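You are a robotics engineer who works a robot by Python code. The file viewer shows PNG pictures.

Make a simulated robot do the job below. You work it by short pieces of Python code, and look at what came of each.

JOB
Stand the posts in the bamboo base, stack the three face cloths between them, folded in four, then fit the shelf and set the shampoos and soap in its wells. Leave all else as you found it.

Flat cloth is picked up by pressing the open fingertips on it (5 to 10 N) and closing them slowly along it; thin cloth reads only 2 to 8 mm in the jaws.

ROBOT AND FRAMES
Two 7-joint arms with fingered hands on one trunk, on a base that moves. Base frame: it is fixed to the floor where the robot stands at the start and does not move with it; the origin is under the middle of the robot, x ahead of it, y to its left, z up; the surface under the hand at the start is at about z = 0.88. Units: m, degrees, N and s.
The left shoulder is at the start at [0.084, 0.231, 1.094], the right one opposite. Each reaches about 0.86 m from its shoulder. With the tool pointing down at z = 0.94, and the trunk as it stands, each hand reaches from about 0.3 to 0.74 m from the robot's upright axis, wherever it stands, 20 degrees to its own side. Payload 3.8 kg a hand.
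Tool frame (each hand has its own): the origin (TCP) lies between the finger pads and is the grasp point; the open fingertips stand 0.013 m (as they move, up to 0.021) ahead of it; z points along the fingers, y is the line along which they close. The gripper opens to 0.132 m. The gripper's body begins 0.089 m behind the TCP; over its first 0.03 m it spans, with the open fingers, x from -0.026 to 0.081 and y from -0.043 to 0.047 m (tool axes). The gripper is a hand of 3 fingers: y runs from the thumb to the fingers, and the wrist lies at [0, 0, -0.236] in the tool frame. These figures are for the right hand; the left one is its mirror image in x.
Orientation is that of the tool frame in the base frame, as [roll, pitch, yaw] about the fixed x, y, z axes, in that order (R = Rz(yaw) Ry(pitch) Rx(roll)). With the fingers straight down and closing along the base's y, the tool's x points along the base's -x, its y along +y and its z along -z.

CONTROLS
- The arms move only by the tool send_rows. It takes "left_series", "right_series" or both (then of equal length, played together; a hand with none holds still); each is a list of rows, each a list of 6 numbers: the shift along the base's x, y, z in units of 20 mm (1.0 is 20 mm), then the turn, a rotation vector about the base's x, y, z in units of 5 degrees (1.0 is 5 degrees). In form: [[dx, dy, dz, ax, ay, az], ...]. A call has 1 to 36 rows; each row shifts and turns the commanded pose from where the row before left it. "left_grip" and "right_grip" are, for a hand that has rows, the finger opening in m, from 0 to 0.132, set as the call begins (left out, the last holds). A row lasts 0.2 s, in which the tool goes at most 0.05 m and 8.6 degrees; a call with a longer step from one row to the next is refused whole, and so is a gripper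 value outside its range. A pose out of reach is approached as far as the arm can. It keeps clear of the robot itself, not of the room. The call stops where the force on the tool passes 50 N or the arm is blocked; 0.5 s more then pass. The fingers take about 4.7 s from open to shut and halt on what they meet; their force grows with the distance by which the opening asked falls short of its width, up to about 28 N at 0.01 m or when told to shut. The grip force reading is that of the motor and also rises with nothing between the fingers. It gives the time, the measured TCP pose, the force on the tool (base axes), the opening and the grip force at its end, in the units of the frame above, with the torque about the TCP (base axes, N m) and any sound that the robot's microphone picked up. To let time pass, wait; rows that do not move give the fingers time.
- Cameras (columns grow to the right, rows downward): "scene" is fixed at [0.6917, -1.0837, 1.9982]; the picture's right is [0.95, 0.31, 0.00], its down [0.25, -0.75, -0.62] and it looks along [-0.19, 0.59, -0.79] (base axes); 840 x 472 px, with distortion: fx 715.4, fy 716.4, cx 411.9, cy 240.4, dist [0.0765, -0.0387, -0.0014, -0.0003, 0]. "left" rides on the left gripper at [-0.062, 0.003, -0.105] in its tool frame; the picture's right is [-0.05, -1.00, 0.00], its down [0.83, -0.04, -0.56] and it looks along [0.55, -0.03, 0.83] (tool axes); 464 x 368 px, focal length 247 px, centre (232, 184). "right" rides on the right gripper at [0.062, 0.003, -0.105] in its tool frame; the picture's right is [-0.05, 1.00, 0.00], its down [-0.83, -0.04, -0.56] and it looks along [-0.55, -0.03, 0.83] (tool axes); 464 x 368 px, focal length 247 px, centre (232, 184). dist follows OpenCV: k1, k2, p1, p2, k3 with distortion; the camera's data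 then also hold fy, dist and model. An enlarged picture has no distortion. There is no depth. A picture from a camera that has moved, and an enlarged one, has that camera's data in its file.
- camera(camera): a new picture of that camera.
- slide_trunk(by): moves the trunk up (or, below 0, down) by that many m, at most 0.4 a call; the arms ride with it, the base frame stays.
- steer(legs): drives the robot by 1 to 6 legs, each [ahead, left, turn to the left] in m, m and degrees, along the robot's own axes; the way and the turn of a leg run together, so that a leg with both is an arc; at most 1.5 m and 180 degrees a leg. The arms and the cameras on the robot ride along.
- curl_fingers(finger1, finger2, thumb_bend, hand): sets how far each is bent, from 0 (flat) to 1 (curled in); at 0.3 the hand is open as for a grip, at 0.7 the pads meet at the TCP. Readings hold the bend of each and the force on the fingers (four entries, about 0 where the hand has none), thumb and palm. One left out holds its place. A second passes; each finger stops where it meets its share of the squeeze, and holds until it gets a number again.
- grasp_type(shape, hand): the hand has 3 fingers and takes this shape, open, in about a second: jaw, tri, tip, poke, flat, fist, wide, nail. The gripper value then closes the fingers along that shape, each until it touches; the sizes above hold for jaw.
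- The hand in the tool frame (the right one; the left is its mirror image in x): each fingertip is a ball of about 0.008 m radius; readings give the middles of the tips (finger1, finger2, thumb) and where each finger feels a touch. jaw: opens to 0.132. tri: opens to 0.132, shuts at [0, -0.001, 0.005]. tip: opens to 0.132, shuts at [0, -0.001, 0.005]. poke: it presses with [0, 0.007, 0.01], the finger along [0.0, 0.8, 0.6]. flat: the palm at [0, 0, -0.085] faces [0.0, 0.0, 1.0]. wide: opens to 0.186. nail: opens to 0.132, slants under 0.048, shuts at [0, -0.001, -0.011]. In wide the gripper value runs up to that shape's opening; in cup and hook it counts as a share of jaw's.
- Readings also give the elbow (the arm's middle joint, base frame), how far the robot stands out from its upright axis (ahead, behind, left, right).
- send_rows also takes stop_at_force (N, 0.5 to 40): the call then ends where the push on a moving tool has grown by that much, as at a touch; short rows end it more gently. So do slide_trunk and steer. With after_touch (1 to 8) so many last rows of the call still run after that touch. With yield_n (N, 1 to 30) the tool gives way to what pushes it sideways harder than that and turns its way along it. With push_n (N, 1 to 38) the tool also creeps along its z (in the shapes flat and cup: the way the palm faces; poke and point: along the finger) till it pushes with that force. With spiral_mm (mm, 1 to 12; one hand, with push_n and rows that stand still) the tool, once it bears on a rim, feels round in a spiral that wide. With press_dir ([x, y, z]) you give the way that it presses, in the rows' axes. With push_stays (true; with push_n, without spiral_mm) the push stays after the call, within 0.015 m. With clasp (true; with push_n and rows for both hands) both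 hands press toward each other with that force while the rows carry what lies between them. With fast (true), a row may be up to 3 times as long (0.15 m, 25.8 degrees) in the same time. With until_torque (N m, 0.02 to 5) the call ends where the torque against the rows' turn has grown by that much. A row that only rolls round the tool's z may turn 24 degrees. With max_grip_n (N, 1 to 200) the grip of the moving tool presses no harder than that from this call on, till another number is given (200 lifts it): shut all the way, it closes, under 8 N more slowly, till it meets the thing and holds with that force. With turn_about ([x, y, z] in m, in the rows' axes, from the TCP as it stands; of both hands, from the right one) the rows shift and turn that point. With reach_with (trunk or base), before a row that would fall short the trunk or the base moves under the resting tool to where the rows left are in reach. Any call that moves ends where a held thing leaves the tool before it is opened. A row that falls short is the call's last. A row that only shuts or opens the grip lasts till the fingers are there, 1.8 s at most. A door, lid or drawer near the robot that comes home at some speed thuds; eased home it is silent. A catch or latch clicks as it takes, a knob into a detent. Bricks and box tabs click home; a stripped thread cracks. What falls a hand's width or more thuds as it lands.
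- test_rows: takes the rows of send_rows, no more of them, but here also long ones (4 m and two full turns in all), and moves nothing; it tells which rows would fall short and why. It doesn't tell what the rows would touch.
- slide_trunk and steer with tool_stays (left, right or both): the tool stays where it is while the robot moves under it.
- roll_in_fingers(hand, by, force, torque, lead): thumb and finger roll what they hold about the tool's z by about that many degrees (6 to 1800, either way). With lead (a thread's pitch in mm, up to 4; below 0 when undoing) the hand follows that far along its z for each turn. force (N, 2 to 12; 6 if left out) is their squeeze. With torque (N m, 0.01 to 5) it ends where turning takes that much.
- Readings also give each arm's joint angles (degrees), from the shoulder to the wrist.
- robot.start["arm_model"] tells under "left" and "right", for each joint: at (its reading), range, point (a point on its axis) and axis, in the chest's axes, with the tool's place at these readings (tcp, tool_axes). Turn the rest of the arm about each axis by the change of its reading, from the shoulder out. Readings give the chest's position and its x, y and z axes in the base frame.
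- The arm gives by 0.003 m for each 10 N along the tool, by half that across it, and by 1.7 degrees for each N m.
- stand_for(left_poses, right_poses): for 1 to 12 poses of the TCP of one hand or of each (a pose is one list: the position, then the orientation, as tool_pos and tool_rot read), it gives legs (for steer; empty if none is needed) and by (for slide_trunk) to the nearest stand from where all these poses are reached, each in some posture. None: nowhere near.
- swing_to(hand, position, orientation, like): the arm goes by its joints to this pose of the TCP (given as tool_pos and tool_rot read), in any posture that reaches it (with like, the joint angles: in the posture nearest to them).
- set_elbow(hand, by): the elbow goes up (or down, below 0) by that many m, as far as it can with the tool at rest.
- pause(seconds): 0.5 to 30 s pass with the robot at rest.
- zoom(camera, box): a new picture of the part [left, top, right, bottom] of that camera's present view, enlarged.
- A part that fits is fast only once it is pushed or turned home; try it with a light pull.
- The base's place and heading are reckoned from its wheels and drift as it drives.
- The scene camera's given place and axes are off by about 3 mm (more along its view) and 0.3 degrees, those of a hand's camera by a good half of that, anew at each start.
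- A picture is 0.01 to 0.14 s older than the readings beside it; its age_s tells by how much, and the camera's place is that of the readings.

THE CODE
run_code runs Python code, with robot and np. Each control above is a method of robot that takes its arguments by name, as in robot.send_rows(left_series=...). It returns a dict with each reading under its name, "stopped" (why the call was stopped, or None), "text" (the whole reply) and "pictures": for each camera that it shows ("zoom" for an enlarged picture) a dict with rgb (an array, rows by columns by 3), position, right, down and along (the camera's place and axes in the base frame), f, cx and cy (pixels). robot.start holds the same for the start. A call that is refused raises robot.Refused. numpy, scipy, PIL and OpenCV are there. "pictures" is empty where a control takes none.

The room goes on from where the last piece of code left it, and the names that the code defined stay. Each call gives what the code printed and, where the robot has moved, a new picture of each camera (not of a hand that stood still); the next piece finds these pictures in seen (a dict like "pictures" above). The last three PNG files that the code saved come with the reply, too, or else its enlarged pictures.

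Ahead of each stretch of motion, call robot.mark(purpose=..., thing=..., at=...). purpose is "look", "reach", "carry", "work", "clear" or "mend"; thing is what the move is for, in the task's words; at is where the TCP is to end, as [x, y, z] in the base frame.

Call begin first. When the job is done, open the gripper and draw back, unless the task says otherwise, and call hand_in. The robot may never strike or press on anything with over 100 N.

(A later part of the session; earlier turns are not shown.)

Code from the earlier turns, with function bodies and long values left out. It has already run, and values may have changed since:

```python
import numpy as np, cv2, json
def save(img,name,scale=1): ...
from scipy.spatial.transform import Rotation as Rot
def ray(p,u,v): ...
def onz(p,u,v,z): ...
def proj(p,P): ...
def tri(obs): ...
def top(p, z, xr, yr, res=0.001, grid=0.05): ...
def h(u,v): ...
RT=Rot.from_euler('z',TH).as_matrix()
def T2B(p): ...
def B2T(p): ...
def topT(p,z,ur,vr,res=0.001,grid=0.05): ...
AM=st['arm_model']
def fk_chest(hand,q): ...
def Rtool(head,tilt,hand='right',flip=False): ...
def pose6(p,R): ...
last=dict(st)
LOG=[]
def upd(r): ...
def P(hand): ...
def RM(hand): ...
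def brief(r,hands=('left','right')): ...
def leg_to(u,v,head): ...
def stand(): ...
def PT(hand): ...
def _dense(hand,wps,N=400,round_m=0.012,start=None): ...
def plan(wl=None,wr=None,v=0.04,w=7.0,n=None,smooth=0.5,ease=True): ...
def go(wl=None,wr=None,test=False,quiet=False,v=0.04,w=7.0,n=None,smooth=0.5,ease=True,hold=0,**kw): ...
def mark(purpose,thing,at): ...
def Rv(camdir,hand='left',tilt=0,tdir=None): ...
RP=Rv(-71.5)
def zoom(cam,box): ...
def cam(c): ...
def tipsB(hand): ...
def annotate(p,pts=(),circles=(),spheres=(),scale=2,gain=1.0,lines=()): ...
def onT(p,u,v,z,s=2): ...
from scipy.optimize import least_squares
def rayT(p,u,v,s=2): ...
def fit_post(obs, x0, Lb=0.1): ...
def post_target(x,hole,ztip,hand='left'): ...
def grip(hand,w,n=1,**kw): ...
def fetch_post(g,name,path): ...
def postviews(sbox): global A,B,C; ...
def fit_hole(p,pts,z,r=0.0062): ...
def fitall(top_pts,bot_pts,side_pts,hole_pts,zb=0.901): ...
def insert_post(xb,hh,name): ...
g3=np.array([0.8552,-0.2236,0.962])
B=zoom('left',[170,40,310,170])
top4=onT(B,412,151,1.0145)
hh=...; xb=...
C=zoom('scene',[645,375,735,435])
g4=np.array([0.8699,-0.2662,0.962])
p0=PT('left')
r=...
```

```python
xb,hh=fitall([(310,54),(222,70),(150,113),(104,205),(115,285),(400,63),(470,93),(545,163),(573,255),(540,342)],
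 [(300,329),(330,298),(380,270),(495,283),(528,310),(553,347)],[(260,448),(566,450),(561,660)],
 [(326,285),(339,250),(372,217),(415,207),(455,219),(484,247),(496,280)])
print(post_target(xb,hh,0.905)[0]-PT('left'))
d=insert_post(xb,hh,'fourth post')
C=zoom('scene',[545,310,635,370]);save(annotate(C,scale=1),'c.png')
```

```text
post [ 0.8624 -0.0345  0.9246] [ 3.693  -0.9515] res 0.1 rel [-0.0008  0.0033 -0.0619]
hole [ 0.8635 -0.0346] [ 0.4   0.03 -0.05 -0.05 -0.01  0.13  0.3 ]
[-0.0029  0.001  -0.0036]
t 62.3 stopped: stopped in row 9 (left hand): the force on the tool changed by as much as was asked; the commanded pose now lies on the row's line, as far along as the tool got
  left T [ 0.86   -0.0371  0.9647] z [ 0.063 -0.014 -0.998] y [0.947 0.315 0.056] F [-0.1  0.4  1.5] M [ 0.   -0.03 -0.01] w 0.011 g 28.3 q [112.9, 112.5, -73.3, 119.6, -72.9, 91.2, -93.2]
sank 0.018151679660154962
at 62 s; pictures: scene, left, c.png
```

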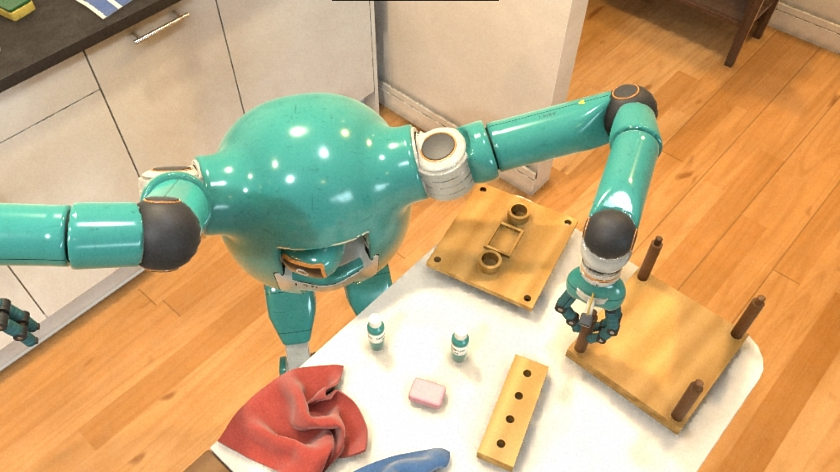

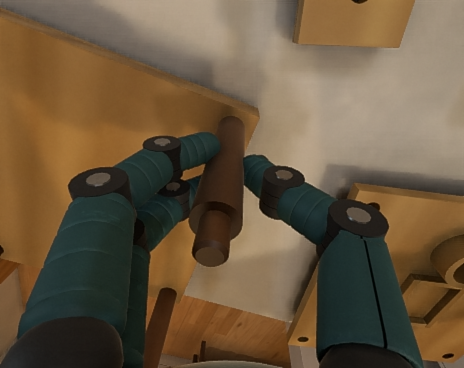

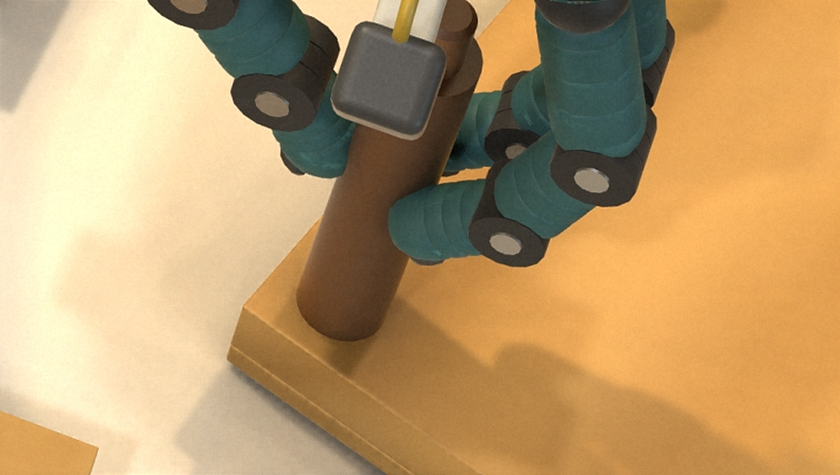

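```python
p0=PT('left')
wl=[([p0[0]+0.002,p0[1],1.03],RP),([p0[0]-0.02,p0[1]-0.02,1.07],Rv(-65)),([0.76,-0.17,1.10],Rv(-20)),([0.68,-0.27,1.10],Rv(10))]
pr=PT('right');Rr=RM('right')
wr=[(pr+[0.01,0.01,0],Rr),(pr+[0.04,0.04,0],Rv(150,'right')),([0.47,-0.60,1.13],Rv(170,'right')),([0.53,-0.55,1.12],Rv(185,'right'))]
go(wl,wr,test=True)
wl2=wl+[([0.59,-0.34,1.0],Rv(90)),([0.59,-0.34,0.89],Rv(90)),([0.55,-0.33,1.16],Rv(90)),([0.76,-0.33,1.0],Rv(90)),([0.56,-0.33,0.9],Rv(90))]
wr2=wr+[([0.56,-0.545,1.0],Rv(-90,'right')),([0.56,-0.545,0.89],Rv(-90,'right')),([0.55,-0.55,1.16],Rv(-90,'right')),([0.76,-0.55,1.0],Rv(-90,'right')),([0.56,-0.55,0.9],Rv(-90,'right'))]
go(wl2,wr2,test=True,v=0.09,w=20)
```

```text
16 rows; every row is in reach
left fingertips at the last pose, as now bent (base frame): [[0.525, -0.514, 1.094], [0.501, -0.512, 1.094], [0.507, -0.537, 1.096]]
right fingertips at the last pose, as now bent (base frame): [[0.271, -0.645, 1.115], [0.294, -0.653, 1.115], [0.233, -0.79, 1.116]]
21 rows; left hand would fall short: row 19, 20, 21 (row 19: the arm would meet the other arm; short by 0.027 m and 0.0 degrees; another posture of the arm reaches the last pose; with reach_with the robot looks for a place from which the rows are in reach)
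left fingertips at the last pose, as now bent (base frame): [[0.368, -0.514, 0.894], [0.361, -0.537, 0.894], [0.387, -0.535, 0.896]]
right fingertips at the last pose, as now bent (base frame): [[0.213, -0.712, 0.895], [0.223, -0.69, 0.895], [0.354, -0.762, 0.896]]
at 62 s; pictures: scene
```

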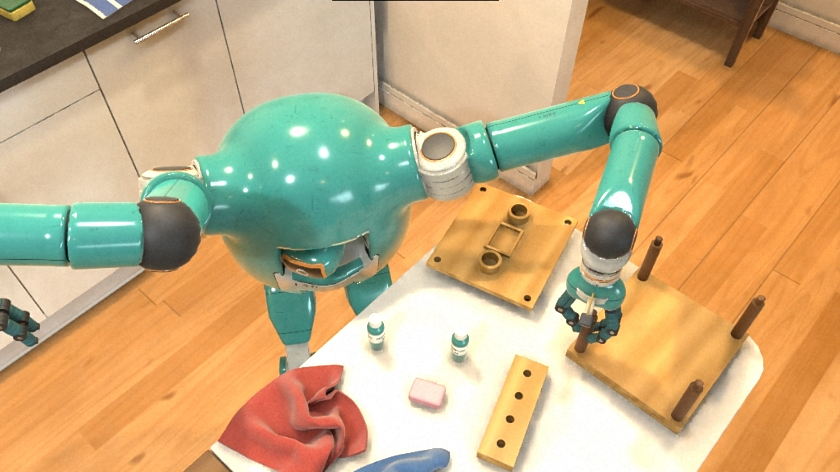

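```python
mark('clear','fourth post',[p0[0],p0[1],1.045])
r=grip('left',0.045)
mark('reach','red face cloth',[0.60,-0.35,0.89])
r=go(wl,wr,right_grip=0.045,smooth=0.3)
Rp=seen_r=cam('right');Lp=cam('left')
save(topT(Rp,0.885,(0.5,1.15),(-0.75,-0.1),0.0007,0.05),'a.png')
A=zoom('right',[120,130,360,320]);save(annotate(A,gain=1.5),'b.png')
```

```text
t 67.3 stopped: None
  left T [ 0.6802 -0.27    1.0994] z [-0.001  0.005 -1.   ] y [-0.175  0.984  0.005] F [0.1 0.  0. ] M [-0.01  0.02  0.  ] w 0.0458 g 0.0 q [142.7, 65.4, -71.2, 109.2, -53.9, 103.3, 35.6]
  right T [ 0.5302 -0.55    1.1199] z [-0.003 -0.    -1.   ] y [-0.089  0.996  0.   ] F [ 0.2 -0.1 -0.2] M [ 0.01  0.03 -0.01] w 0.0452 g 0.0 q [157.3, -20.1, 93.9, 104.4, 60.0, 115.5, -9.2]
at 67 s; pictures: scene, right, left, a.png, b.png
```

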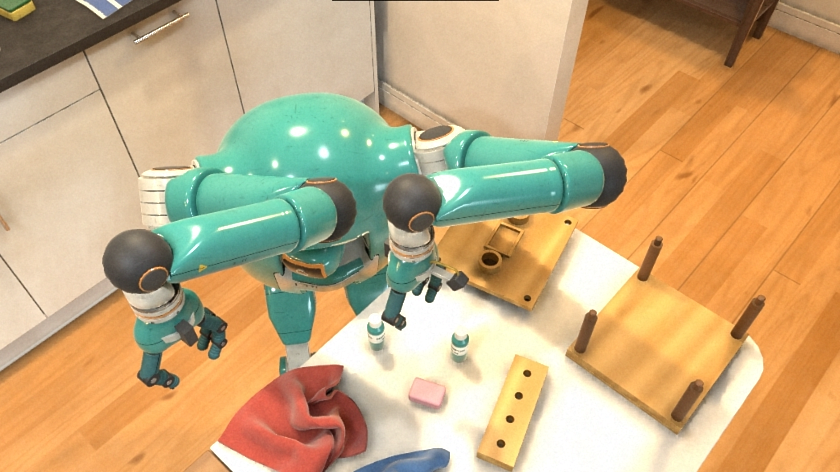

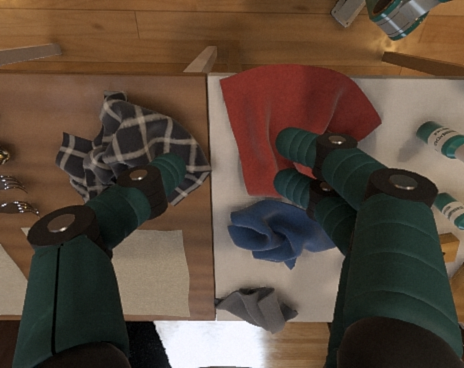

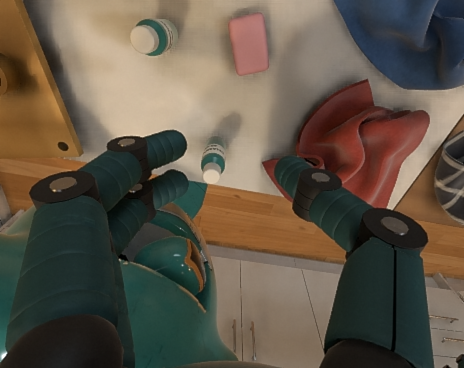

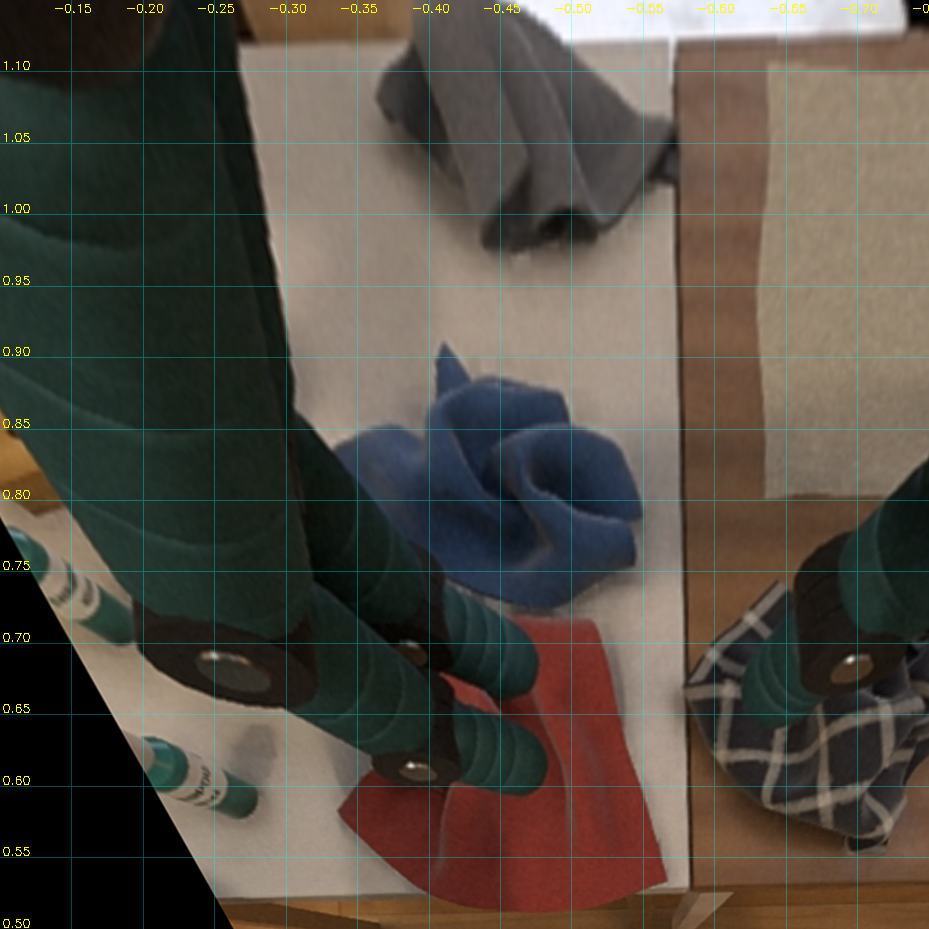

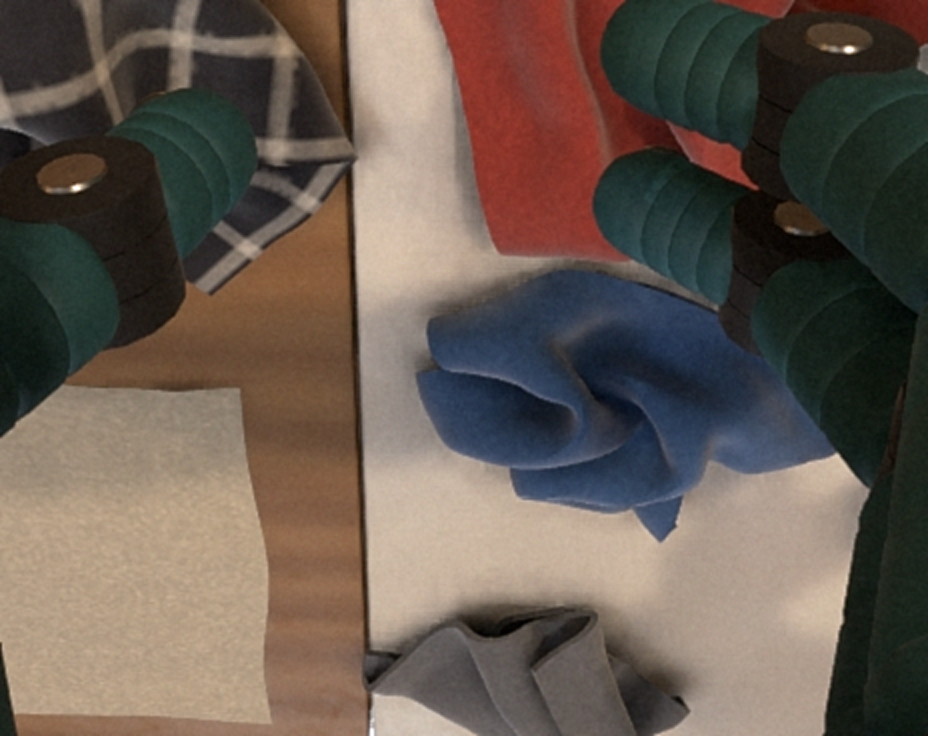

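```python
A=zoom('right',[200,45,400,203]);B=zoom('left',[250,60,464,230]);G=zoom('right',[205,270,315,350])
save(annotate(A,gain=1.4),'a.png');save(annotate(B,gain=1.4),'b.png');save(annotate(G,gain=1.5),'c.png')
Gray0=G
```

```text
at 67 s; pictures: a.png, b.png, c.png
```

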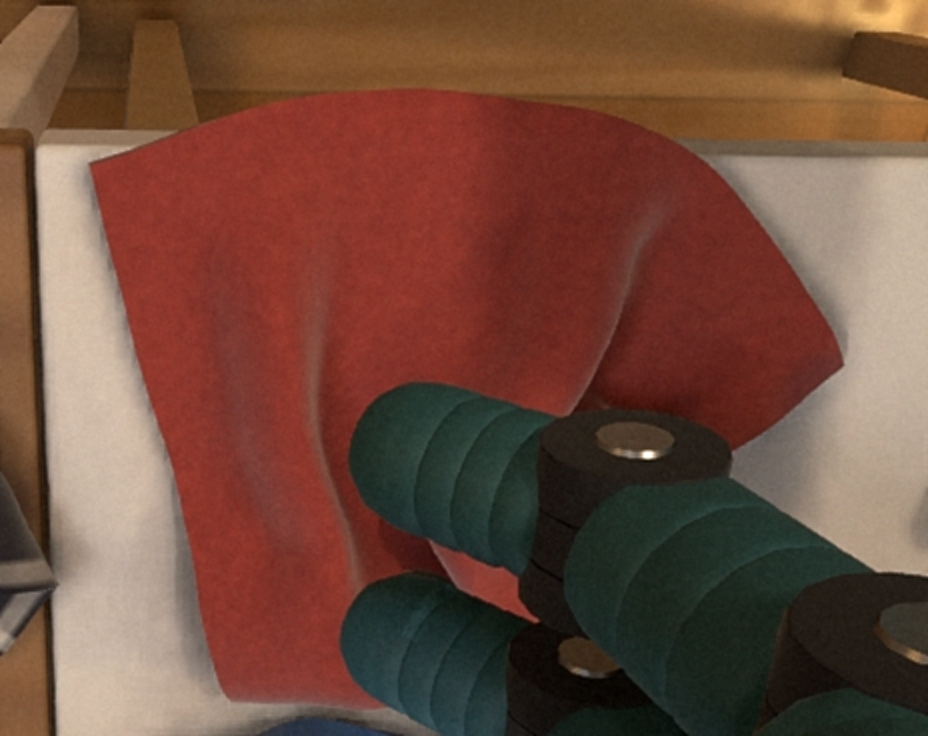

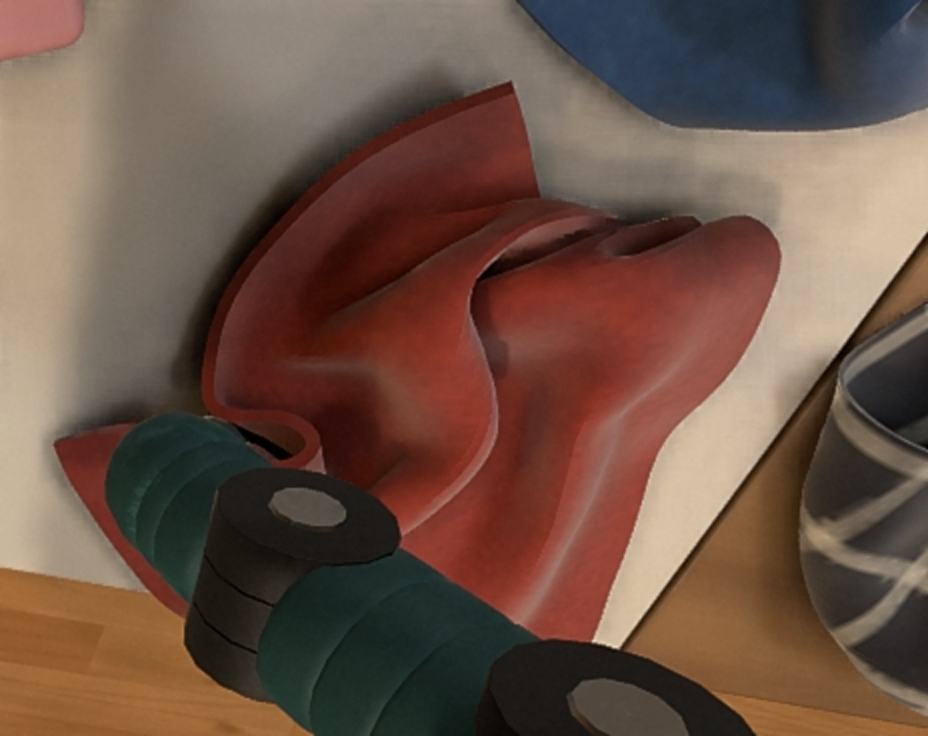

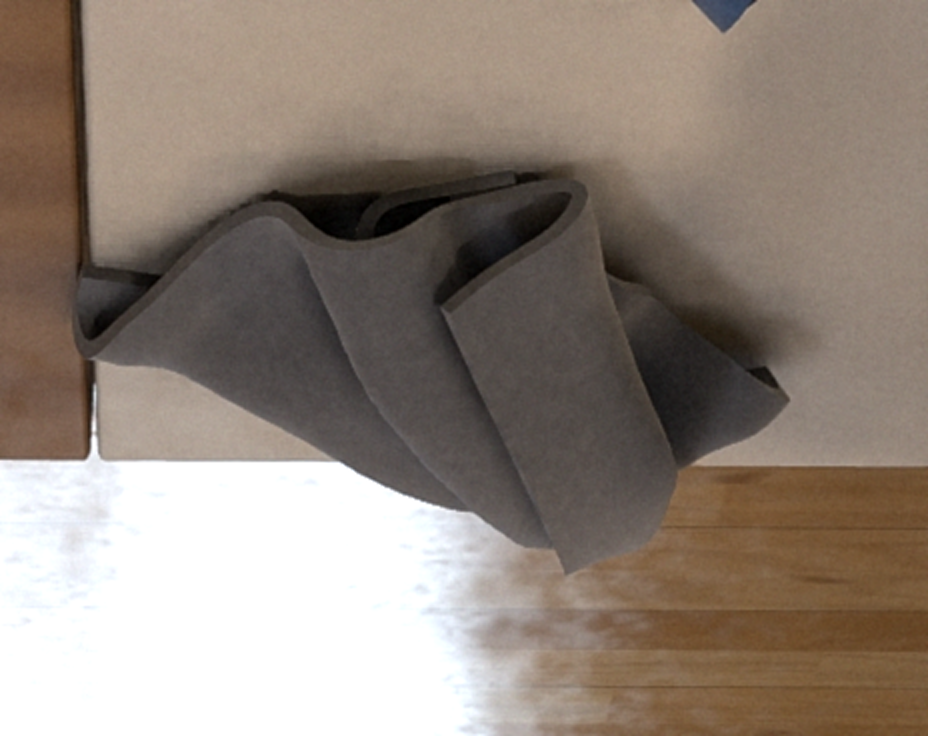

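```python
def triT(obs,s=2):
    X,e=tri([(p,(u+0.5)/s-0.5,(v+0.5)/s-0.5) for p,u,v in obs]);return B2T(X),e
print('C2',triT([(A,843,365),(B,54,441)]),onT(A,843,365,0.882),onT(B,54,441,0.882))
print('C1',onT(A,90,163,0.882))
E=[(90,163),(180,131),(290,98),(410,88),(520,98),(620,117),(700,154),(760,228),(810,295),(835,335),(843,365)]
Q=np.array([onT(A,*q,0.883) for q in E]);print(Q,np.linalg.norm(np.diff(Q,axis=0),axis=1).sum())
print('right edge',onT(A,130,330,0.883),onT(A,175,480,0.885),onT(A,225,698,0.90))
print('left edge',onT(A,735,450,0.885))
print('table',onT(A,38,146,0.878),onT(A,920,157,0.878),onT(A,56,730,0.878))
print('shampoo2',onT(Lp,212,176,0.9655,1),'soap',onT(Lp,249,44,0.9,1),'shampoo1',onT(Lp,143,39,0.9655,1))
```

```text
C2 (array([ 0.5823, -0.337 ,  0.888 ]), [0.1, 0.1]) [ 0.5844 -0.3332  0.882 ] [ 0.5792 -0.3385  0.882 ]
C1 [ 0.5344 -0.5666  0.882 ]
[[ 0.5342 -0.5666  0.883 ]
 [ 0.525  -0.5418  0.883 ]
 [ 0.5156 -0.5123  0.883 ]
 [ 0.5119 -0.4801  0.883 ]
 [ 0.5133 -0.4497  0.883 ]
 [ 0.5169 -0.4213  0.883 ]
 [ 0.5255 -0.3964  0.883 ]
 [ 0.5446 -0.373   0.883 ]
 [ 0.5631 -0.3517  0.883 ]
 [ 0.5748 -0.3398  0.883 ]
 [ 0.584  -0.3338  0.883 ]] 0.26127895169671894
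right edge [ 0.5813 -0.554   0.883 ] [ 0.6295 -0.538   0.885 ] [ 0.7055 -0.5169  0.9   ]
left edge [ 0.6124 -0.3593  0.885 ]
table [ 0.5312 -0.5815  0.878 ] [ 0.5248 -0.3315  0.878 ] [ 0.7389 -0.5778  0.878 ]
shampoo2 [ 0.5902 -0.2676  0.9655] soap [ 0.7225 -0.2785  0.9   ] shampoo1 [ 0.7097 -0.1866  0.9655]
at 67 s; pictures: none, as the robot has not moved
```

```python
def tips_at(c,R,w,hand):
    y=w/2+0.008
    L=np.array([[0.012,y,0],[-0.012,y,0],[0,-y,0]])
    return T2B(c)+L@R.T
cR=np.array([0.563,-0.540,0.884]);RcR=Rv(-82,'right')
cL=np.array([0.586,-0.372,0.886]);RcL=Rv(50,'left')
sp=[(t,0.008) for t in tips_at(cR,RcR,0.03,'right')]+[(t,0.008) for t in tips_at(cL,RcL,0.028,'left')]
save(annotate(A,spheres=sp,gain=1.4),'a.png')
Sz=zoom('scene',[200,345,400,472])
off=T2B([0.001,-0.005,0])
save(annotate(Sz,spheres=[(t+off,r_) for t,r_ in sp],scale=1),'b.png')
wl=[([0.62,-0.34,1.04],Rv(35)),([cL[0],cL[1],0.96],RcL),([cL[0],cL[1],0.92],RcL)]
wr=[([0.55,-0.545,1.06],Rv(230,'right')),([cR[0],cR[1],0.96],RcR),([cR[0],cR[1],0.92],RcR)]
go(wl,wr,test=True)
```

```text
17 rows; left hand would fall short: row 10 (row 10: the arm would meet the other arm; short by 0.011 m and 2.0 degrees; another posture of the arm reaches the last pose; with reach_with the robot looks for a place from which the rows are in reach)
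right hand would fall short: row 13 (row 13: the arm would meet the other arm; short by 0.008 m and 4.0 degrees; another posture of the arm reaches the last pose; with reach_with the robot looks for a place from which the rows are in reach)
left fingertips at the last pose, as now bent (base frame): [[0.38, -0.547, 0.915], [0.358, -0.558, 0.915], [0.396, -0.609, 0.917]]
right fingertips at the last pose, as now bent (base frame): [[0.26, -0.726, 0.915], [0.266, -0.703, 0.916], [0.322, -0.732, 0.916]]
at 67 s; pictures: scene, a.png, b.png
```

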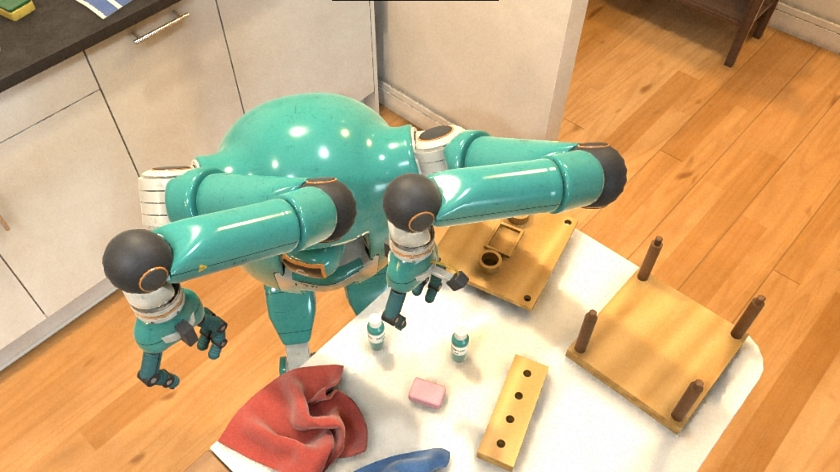

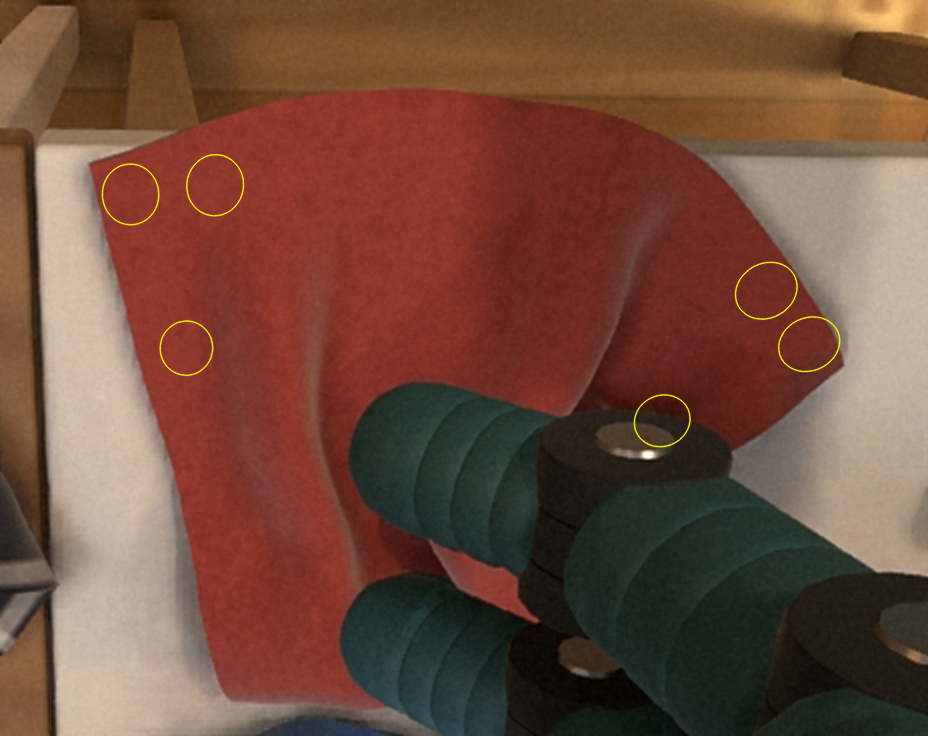

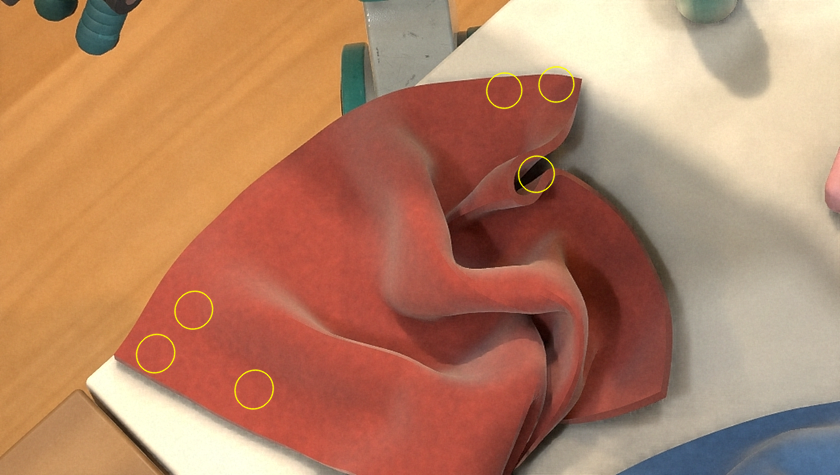

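```python
def chest(): return np.array(last['chest position']),np.array(last['chest axes']).T
def fk(hand,q,ch=None):
    cp,C=ch or chest();p,R,pts=fk_chest(hand,q)
    return C@p+cp,C@R,[C@x+cp for x in pts]
def ik(hand,pT,R,q0,ch=None,wq=0.002):
    lim=np.array(AM[hand]['range'],float);pB=T2B(pT)
    q0=np.clip(np.array(q0,float),lim[:,0]+1,lim[:,1]-1)
    def f(q):
        p,Rq,_=fk(hand,q,ch)
        return np.r_[(p-pB)*1000,np.degrees(Rot.from_matrix(Rq@R.T).as_rotvec())*3,(q-q0)*wq]
    s=least_squares(f,q0,bounds=(lim[:,0],lim[:,1]))
    return s.x,np.linalg.norm(s.fun[:6]),B2T(fk(hand,s.x,ch)[2][3])
for hd in('left','right'): print(B2T(fk(hd,last[hd+'_joint angles'])[0]),PT(hd),B2T(last[hd+'_elbow']))
for j2 in (-10,10,30,50,70):
    q,e,el=ik('right',[cR[0],cR[1],0.93],RcR,[140,j2,85,110,60,90,60],wq=np.array([.001,.2,.001,.001,.001,.001,.001]));print(q.round(0),round(e,2),el)
for j2 in (30,50,70):
    q,e,el=ik('left',[cL[0],cL[1],0.93],Rv(35),[140,j2,-85,110,-60,90,60],wq=np.array([.001,.2,.001,.001,.001,.001,.001]));print(q.round(0),round(e,2),el)
print('lifted')
for tl in(0,30):
  for j2 in (0,20,40):
    q,e,el=ik('right',[0.57,-0.55,1.14],Rv(-90,'right',tl,0),[140,j2,85,110,60,90,60],wq=np.array([.001,.2,.001,.001,.001,.001,.001]));print(tl,q.round(0),round(e,2),el)
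```

```text
[ 0.6802 -0.2702  1.0995] [ 0.6802 -0.27    1.0994] [ 0.7818 -0.0027  1.252 ]
[ 0.5304 -0.5497  1.1201] [ 0.5302 -0.55    1.1199] [ 0.5233 -0.2867  1.2151]
[169.  16. 147. 144. 107.  64. 172.] 161.97 [ 0.4618 -0.429   1.3242]
[169.  16. 147. 144. 107.  64. 172.] 161.97 [ 0.4613 -0.4296  1.3246]
[169.  16. 147. 144. 106.  64. 172.] 161.97 [ 0.4608 -0.4301  1.325 ]
[169.  16. 147. 144. 106.  64. 172.] 161.97 [ 0.4603 -0.4307  1.3254]
[169.  16. 147. 144. 106.  64. 172.] 161.97 [ 0.4598 -0.4312  1.3257]
[ 170.   32. -124.  113.  -38.   49.   54.] 0.03 [ 0.6471 -0.14    1.345 ]
[141.  42. -90. 114. -67.  75.  76.] 0.1 [ 0.758  -0.1362  1.2323]
[141.  42. -90. 114. -67.  75.  76.] 0.34 [ 0.7582 -0.1358  1.2324]
lifted
0 [153. -10.  80. 142.  71. 115. 172.] 237.45 [ 0.53   -0.3413  1.23  ]
0 [153. -10.  80. 142.  71. 115. 172.] 237.45 [ 0.5299 -0.3415  1.2302]
0 [153. -10.  80. 142.  71. 115. 172.] 237.45 [ 0.5298 -0.3417  1.2305]
30 [170. -18. 104. 118.  79. 107. -94.] 0.23 [ 0.4903 -0.2654  1.2623]
30 [167.  12. 115. 144.  89. 115. 172.] 195.35 [ 0.4635 -0.4217  1.324 ]
30 [167.  12. 115. 144.  89. 115. 172.] 195.35 [ 0.4633 -0.422   1.3241]
at 67 s; pictures: none, as the robot has not moved
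```

```python
def ik_el(hand,pT,R,elT,seeds=None,ch=None):
    lim=np.array(AM[hand]['range'],float);pB=T2B(pT);eB=T2B(elT);sg=1 if hand=='right' else -1
    best=None
    for q0 in seeds or [[130,40,sg*85,110,sg*60,90,j7] for j7 in(-110,0,110)]:
        def f(q):
            p,Rq,pts=fk(hand,q,ch)
            return np.r_[(p-pB)*1000,np.degrees(Rot.from_matrix(Rq@R.T).as_rotvec())*3,(pts[3]-eB)*5]
        s=least_squares(f,np.array(q0,float),bounds=(lim[:,0],lim[:,1]))
        if best is None or s.cost<best.cost: best=s
    return best.x,np.linalg.norm(best.fun[:6]),B2T(fk(hand,best.x,ch)[2][3])
for el in ([0.45,-0.4,1.3],[0.35,-0.5,1.3],[0.3,-0.6,1.2],[0.3,-0.65,1.05]):
    q,e,E_=ik_el('right',[cR[0],cR[1],0.93],RcR,el);print(q.round(0),round(e,2),E_)
print('lifted')
for tl in(0,30):
  for el in ([0.45,-0.4,1.3],[0.35,-0.5,1.35],[0.3,-0.6,1.25]):
    q,e,E_=ik_el('right',[0.57,-0.55,1.14],Rv(-90,'right',tl,0),el);print(tl,q.round(0),round(e,2),E_)
print('left')
for el in ([0.75,-0.1,1.2],[0.65,-0.1,1.35],[0.75,-0.1,1.1]):
    q,e,E_=ik_el('left',[cL[0],cL[1],0.93],Rv(35),el);print(q.round(0),round(e,2),E_)
print([B2T(x) for x in fk('right',last['right_joint angles'])[2]][1],[B2T(x) for x in fk('left',last['left_joint angles'])[2]][1])
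```

```text
[170. -20. 143. 118.  68.  74. -91.] 0.01 [ 0.5006 -0.2563  1.2379]
[170. -20. 143. 118.  68.  74. -91.] 0.02 [ 0.5006 -0.2564  1.2379]
[170. -20. 143. 118.  68.  74. -91.] 0.02 [ 0.5006 -0.2564  1.2379]
[170. -20. 143. 118.  68.  74. -91.] 0.01 [ 0.5006 -0.2564  1.2379]
lifted
0 [170. -15. 113.  94.  56. 108. -79.] 0.01 [ 0.492  -0.2815  1.2699]
0 [170. -15. 113.  94.  56. 108. -79.] 0.01 [ 0.492  -0.2815  1.2699]
0 [170. -15. 113.  94.  56. 108. -79.] 0.01 [ 0.492  -0.2815  1.2699]
30 [170. -18. 104. 118.  79. 107. -94.] 0.01 [ 0.4903 -0.2651  1.2621]
30 [170. -18. 104. 118.  79. 107. -94.] 0.01 [ 0.4903 -0.2651  1.2621]
30 [170. -18. 104. 118.  79. 107. -94.] 0.01 [ 0.4903 -0.2651  1.2621]
left
[136.  41. -85. 114. -70.  79.  78.] 0.0 [ 0.7674 -0.1385  1.2116]
[ 169.   33. -123.  113.  -39.   49.   55.] 0.0 [ 0.6514 -0.1394  1.3427]
[117.  36. -63. 113. -81. 100.  84.] 0.0 [ 0.7858 -0.1561  1.1122]
[ 0.2391 -0.3818  1.094 ] [0.5014 0.0001 1.0898]
at 67 s; pictures: none, as the robot has not moved
```

```python
sd=[[130,60,-85,110,-60,90,j7] for j7 in(-110,0,110)]
for z in (0.89,1.02,1.14):
  for el in ([0.35,-0.6,1.3],[0.3,-0.65,1.2]):
    q,e,E_=ik_el('right',[cR[0],cR[1],z],RcR,el,seeds=sd);print(z,q.round(0),round(e,2),E_)
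qt,e,E_=ik_el('right',[cR[0],cR[1],1.02],RcR,[0.3,-0.65,1.25],seeds=sd)
q0=np.array(last['right_joint angles'])
for a in np.linspace(0,1,9):
    p,R,pts=fk('right',q0+a*(qt-q0));print(round(a,2),B2T(p),B2T(R[:,2]).round(2),B2T(pts[3]),B2T(pts[5]))
```

```text
0.89 [ 165.   60. -144.  120.  -55.   49.   13.] 0.0 [ 0.3355 -0.6026  1.3101]
0.89 [ 137.   74. -106.  121.  -73.   72.   26.] 0.0 [ 0.3105 -0.6763  1.2107]
1.02 [ 170.   71. -127.  112.  -50.   76.   12.] 0.0 [ 0.2797 -0.6182  1.3115]
1.02 [133.  76. -79. 112. -64.  96.  25.] 0.0 [ 0.3019 -0.6783  1.2105]
1.14 [159.  72. -96.  96. -51. 103.  16.] 0.0 [ 0.2921 -0.6334  1.2906]
1.14 [139.  70. -66.  96. -59. 115.  24.] 0.0 [ 0.327  -0.6593  1.2367]
0.0 [ 0.5304 -0.5497  1.1201] [-0.  0. -1.] [ 0.5236 -0.2863  1.2151] [ 0.5313 -0.5499  1.3564]
0.12 [ 0.3915 -0.5973  1.2163] [-0.08 -0.23 -0.97] [ 0.5176 -0.3403  1.2534] [ 0.4107 -0.5431  1.4455]
0.25 [ 0.2501 -0.5515  1.2748] [-0.26 -0.28 -0.92] [ 0.5024 -0.3926  1.2818] [ 0.3124 -0.4858  1.4931]
0.38 [ 0.1721 -0.4343  1.2941] [-0.41 -0.14 -0.9 ] [ 0.4811 -0.4427  1.3   ] [ 0.2692 -0.401   1.507 ]
0.5 [ 0.195  -0.3048  1.2823] [-0.41  0.08 -0.91] [ 0.4552 -0.4912  1.3086] [ 0.2928 -0.3245  1.4966]
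0.62 [ 0.3062 -0.2315  1.2481] [-0.27  0.25 -0.93] [ 0.4247 -0.5385  1.3078] [ 0.3698 -0.2916  1.4676]
0.75 [ 0.4492 -0.2572  1.1938] [-0.07  0.28 -0.96] [ 0.388  -0.5842  1.2981] [ 0.4666 -0.3227  1.4202]
0.88 [ 0.5521 -0.3764  1.1177] [ 0.04  0.16 -0.99] [ 0.3431 -0.626   1.2795] [ 0.5422 -0.4145  1.3507]
1.0 [ 0.563 -0.54   1.02 ] [-0. -0. -1.] [ 0.289  -0.6598  1.2525] [ 0.5631 -0.5399  1.2563]
at 67 s; pictures: none, as the robot has not moved
```

```python
mark('reach','red face cloth',[cR[0],cR[1],0.89])
ps=pose6(T2B([cR[0],cR[1],1.02]),RcR)
try:
    r=upd(robot.swing_to(hand='right',position=ps[:3],orientation=ps[3:],like=[float(x) for x in qt]));brief(r);print(r['text'][:300])
except robot.Refused as ex: print('refused',ex)
```

```text
refused it found no way there; nothing moved
at 67 s; pictures: scene
```

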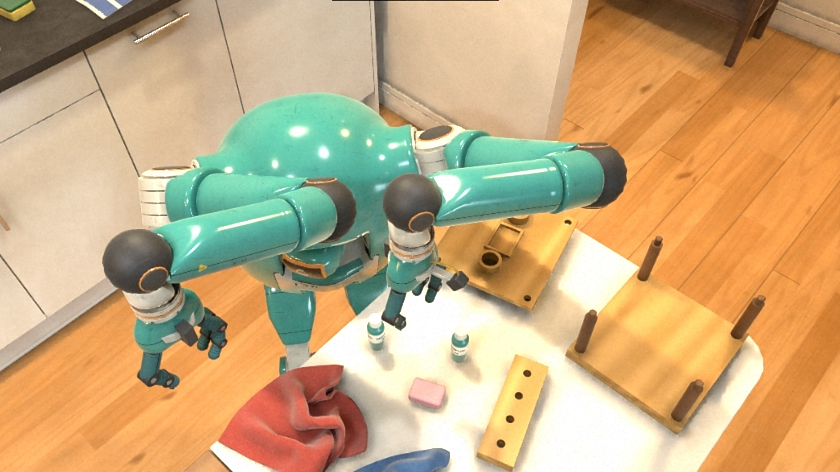

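```python
from scipy.optimize import minimize
limR=np.array(AM['right']['range'],float)
def pathinfo(qs,N=7):
    out=[]
    for a,b in zip(qs[:-1],qs[1:]):
        for t in np.linspace(0,1,N)[(0 if not out else 1):]:
            p,R,pts=fk('right',a+t*(b-a));out.append((B2T(p),RT.T@R,B2T(pts[3]),B2T(pts[5])))
    return out
def cost(qm):
    o=pathinfo([q0,qm,qt],5)
    Ps=np.array([x[0] for x in o]);Es=np.array([x[2] for x in o]);Zs=np.array([x[1][:,2] for x in o])
    c=np.linalg.norm(np.diff(Ps,axis=0),axis=1).sum()+0.12*np.linalg.norm(np.diff(Zs,axis=0),axis=1).sum()
    c+=10*np.clip(1.03-Es[:,2],0,None).sum()+10*np.clip(1.01-Ps[:,2],0,None).sum()+10*np.clip(Ps[:,1]+0.47,0,None).sum()
    return c
best=None
for s in ([110,25,0,70,0,100,0],[90,25,0,40,0,110,0],[130,25,0,50,0,110,0]):
    s=minimize(cost,np.array(s,float),bounds=[(l+4,h-4) for l,h in limR],method='L-BFGS-B',options=dict(eps=0.05,maxiter=60))
    print(s.fun,s.x.round(0))
    if best is None or s.fun<best.fun: best=s
qm=best.x
for p,R,E_,W in pathinfo([q0,qm,qt],5): print(p,R[:,2].round(2),E_,W)
```

```text
1.2248505829861793 [ 79.  75. -25.  92. -32. 111.   0.]
1.1272449960839657 [ 69.  78.   6. 114. -30. 111.   0.]
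1.1523603568815457 [ 71.  77.  -8. 106. -32. 111.  -1.]
[ 0.5304 -0.5497  1.1201] [-0.  0. -1.] [ 0.5236 -0.2863  1.2151] [ 0.5313 -0.5499  1.3564]
[ 0.3305 -0.6241  1.121 ] [-0.35  0.2  -0.91] [ 0.5448 -0.4561  1.1757] [ 0.4144 -0.6718  1.3367]
[ 0.2244 -0.5487  1.1821] [-0.46  0.59 -0.66] [ 0.4832 -0.6019  1.0953] [ 0.3328 -0.6883  1.3389]
[ 0.3054 -0.47    1.2087] [-0.2   0.82 -0.54] [ 0.3549 -0.6881  1.0371] [ 0.352  -0.6641  1.3352]
[ 0.4111 -0.503   1.0874] [-0.04  0.7  -0.71] [ 0.2135 -0.7098  1.0454] [ 0.4214 -0.6679  1.2564]
[ 0.4689 -0.4791  1.0704] [-0.08  0.6  -0.8 ] [ 0.2597 -0.7107  1.088 ] [ 0.4882 -0.6206  1.2587]
[ 0.5136 -0.47    1.0474] [-0.08  0.44 -0.89] [ 0.2896 -0.7014  1.141 ] [ 0.5336 -0.5744  1.2585]
[ 0.5457 -0.4889  1.0266] [-0.05  0.24 -0.97] [ 0.2997 -0.6837  1.198 ] [ 0.5582 -0.5446  1.2559]
[ 0.563 -0.54   1.02 ] [-0. -0. -1.] [ 0.289  -0.6598  1.2525] [ 0.5631 -0.5399  1.2563]
at 67 s; pictures: none, as the robot has not moved
```

```python
SH=np.array([0.239,-0.382,1.094])
qt2,e,E_=ik_el('right',[cR[0],cR[1],1.02],RcR,[0.31,-0.68,1.12],seeds=sd);print(qt2.round(0),e,E_)
def segd(Ps):
    a,b=Ps[0],Ps[-1];t=np.clip((Ps-a)@(b-a)/max((b-a)@(b-a),1e-9),0,1)
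    return np.linalg.norm(Ps-(a+t[:,None]*(b-a)),axis=1).max(), min(a[2],b[2])-Ps[:,2].min()
def cost(qm,show=False):
    o=pathinfo([q0,qm,qt2],5)
    Ps=np.array([x[0] for x in o]);Es=np.array([x[2] for x in o]);Zs=np.array([x[1][:,2] for x in o])
    c=np.linalg.norm(np.diff(Ps,axis=0),axis=1).sum()+0.1*np.linalg.norm(np.diff(Zs,axis=0),axis=1).sum()
    c+=10*np.clip(1.02-Es[:,2],0,None).sum()+10*np.clip(1.01-Ps[:,2],0,None).sum()+10*np.clip(Ps[:,1]+0.47,0,None).sum()
    c+=10*np.clip(0.27-np.linalg.norm(Ps-SH,axis=1),0,None).sum()
    for S in(Ps[:5],Ps[4:]):
        d,sk=segd(S);c+=10*max(d-0.15,0)+10*max(sk-0.03,0)
        if show: print('dev',d,sk)
    return c
best=None
for s in ([110,25,0,70,0,100,0],[90,25,0,40,0,110,0],[70,70,10,70,-20,110,0],[110,40,20,30,0,100,0],[120,20,0,20,0,100,0]):
    s=minimize(cost,np.array(s,float),bounds=[(l+4,h-4) for l,h in limR],method='L-BFGS-B',options=dict(eps=0.05,maxiter=80))
    print(s.fun,s.x.round(0))
    if best is None or s.fun<best.fun: best=s
qm=best.x;cost(qm,True)
for p,R,E_,W in pathinfo([q0,qm,qt2],5): print(p,R[:,2].round(2),E_,W)
```

```text
[111.  68. -47. 112. -72. 112.  32.] 0.0009839513750173928 [ 0.3362 -0.6919  1.1343]
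1.3652572894182802 [ 86.  55.   8.  56.   3. 111.   0.]
1.3613803437261167 [ 93.  43.  16.  55.   5. 111.   0.]
1.3475096487727534 [ 72.  69.  19.  66.  -4. 111.   0.]
1.3837922627590729 [ 97.  35.  16.  45.  -0. 111.   0.]
1.3410154629757858 [ 91.  47.  12.  59.   1. 111.   0.]
dev 0.15000000349404377 0.0
dev 0.11626744413085652 0.0
[ 0.5304 -0.5497  1.1201] [-0.  0. -1.] [ 0.5236 -0.2863  1.2151] [ 0.5313 -0.5499  1.3564]
[ 0.42   -0.6521  1.1617] [-0.4  -0.07 -0.92] [ 0.5479 -0.4049  1.1904] [ 0.5136 -0.6354  1.3781]
[ 0.3258 -0.677   1.2368] [-0.81  0.1  -0.57] [ 0.5331 -0.5178  1.1351] [ 0.5183 -0.6999  1.372 ]
[ 0.3395 -0.6507  1.3143] [-0.88  0.48 -0.01] [ 0.4769 -0.6091  1.071 ] [ 0.5465 -0.7647  1.3168]
[ 0.4608 -0.6501  1.2964] [-0.37  0.83  0.41] [ 0.388  -0.6705  1.0205] [ 0.5491 -0.8471  1.2003]
[ 0.5151 -0.5347  1.2613] [-0.2   0.98 -0.06] [ 0.3812 -0.6784  1.0537] [ 0.5618 -0.7659  1.2755]
[ 0.5517 -0.481   1.1759] [-0.08  0.83 -0.55] [ 0.3702 -0.6842  1.084 ] [ 0.571  -0.6775  1.3057]
[ 0.567  -0.4906  1.0855] [-0.02  0.46 -0.89] [ 0.3552 -0.6887  1.111 ] [ 0.5729 -0.5989  1.2954]
[ 0.563 -0.54   1.02 ] [-0. -0. -1.] [ 0.3362 -0.6919  1.1343] [ 0.5631 -0.5399  1.2563]
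at 67 s; pictures: none, as the robot has not moved
```

```python
def swing(hand,pB,R,q):
    ps=pose6(pB,R)
    r=upd(robot.swing_to(hand=hand,position=ps[:3],orientation=ps[3:],like=[float(x) for x in q]));LOG.append(r['text']);brief(r,[hand]);return r
mark('reach','red face cloth',[cR[0],cR[1],0.89])
pm,Rm,_=fk('right',qm)
try:
    swing('right',pm,Rm,qm)
    if abs(last['right_joint angles'][2]-qm[2])<30: swing('right',T2B([cR[0],cR[1],1.02]),RcR,qt2)
except robot.Refused as ex: print('refused',ex)
```

```text
refused it found no way there; nothing moved
at 67 s; pictures: scene
```

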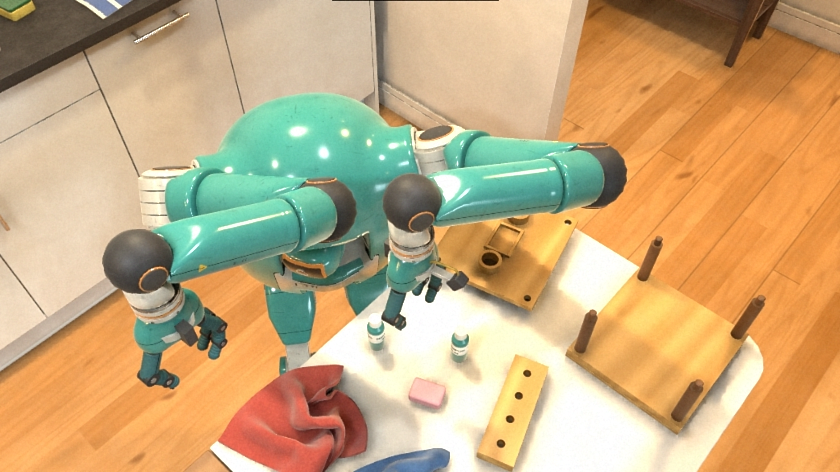

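```python
r=go(None,[([0.52,-0.68,1.05],Rv(200,'right'))]);print(B2T(last['right_elbow']))
q0=np.array(last['right_joint angles'])
def cost(qm,show=False):
    o=pathinfo([q0,qm,qt2],5)
    Ps=np.array([x[0] for x in o]);Es=np.array([x[2] for x in o]);Zs=np.array([x[1][:,2] for x in o])
    c=np.linalg.norm(np.diff(Ps,axis=0),axis=1).sum()+0.1*np.linalg.norm(np.diff(Zs,axis=0),axis=1).sum()
    c+=10*np.clip(1.02-Es[:,2],0,None).sum()+10*np.clip(1.01-Ps[:,2],0,None).sum()+10*np.clip(Ps[:,1]+0.49,0,None).sum()
    c+=10*np.clip(0.28-np.linalg.norm(Ps-SH,axis=1),0,None).sum()
    for S in(Ps[:5],Ps[4:]):
        d,sk=segd(S);c+=10*max(d-0.13,0)+10*max(sk-0.02,0)
        if show: print('dev',d,sk)
    return c
best=None
for s in ([110,25,0,70,0,100,0],[90,25,0,40,0,105,0],[70,70,10,70,-20,105,0],[110,40,20,30,0,100,0]):
    s=minimize(cost,np.array(s,float),bounds=[(l+9,h-9) for l,h in limR],method='L-BFGS-B',options=dict(eps=0.05,maxiter=80))
    print(s.fun,s.x.round(0))
    if best is None or s.fun<best.fun: best=s
qm=best.x;cost(qm,True)
for p,R,E_,W in pathinfo([q0,qm,qt2],5): print(p,R[:,2].round(2),E_,W)
```

```text
t 68.9 stopped: None
  right T [ 0.5191 -0.6799  1.0498] z [ 0.006  0.004 -1.   ] y [-0.337  0.941  0.002] F [ 0.2 -0.  -0.1] M [0.02 0.04 0.01] w 0.0452 g 0.1 q [148.5, -3.7, 101.4, 98.2, 66.5, 101.4, -29.1]
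[ 0.5384 -0.3908  1.2171]
1.6470420769168883 [ 75.  66.  17.  34.  19. 106.   0.]
1.639327326614365 [ 79.  63.   4.  30.  25. 106.   0.]
1.6528770043943855 [ 73.  68.  19.  35.  17. 106.   0.]
1.6355952835472665 [ 79.  64.  -2.  33.  30. 106.   0.]
dev 0.1298249481764405 0.0
dev 0.122762570916576 0.0
[ 0.5196 -0.6799  1.0504] [ 0.01  0.   -1.  ] [ 0.5388 -0.3903  1.2172] [ 0.5181 -0.6805  1.2868]
[ 0.3779 -0.7973  1.121 ] [-0.46 -0.16 -0.87] [ 0.5295 -0.5103  1.1666] [ 0.4865 -0.7588  1.3274]
[ 0.2815 -0.8245  1.232 ] [-0.93 -0.04 -0.36] [ 0.4782 -0.6068  1.1022] [ 0.5022 -0.8146  1.316 ]
[ 0.3132 -0.8184  1.3129] [-0.86  0.3   0.42] [ 0.3941 -0.671   1.0474] [ 0.5154 -0.8887  1.2128]
[ 0.4039 -0.8526  1.265 ] [-0.05  0.5   0.86] [ 0.2926 -0.7027  1.02  ] [ 0.4166 -0.9717  1.0613]
[ 0.5138 -0.682   1.2657] [0.05 0.91 0.41] [ 0.3097 -0.7027  1.048 ] [ 0.5026 -0.8971  1.1685]
[ 0.556  -0.5552  1.1821] [-0.01  0.97 -0.25] [ 0.3228 -0.7007  1.077 ] [ 0.5591 -0.7842  1.2402]
[ 0.5611 -0.5156  1.0804] [-0.08  0.6  -0.8 ] [ 0.3315 -0.697   1.1062] [ 0.5794 -0.6571  1.2688]
[ 0.563  -0.5399  1.0209] [ 0. -0. -1.] [ 0.3361 -0.6918  1.1351] [ 0.5629 -0.5398  1.2572]
at 69 s; pictures: scene, right
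```

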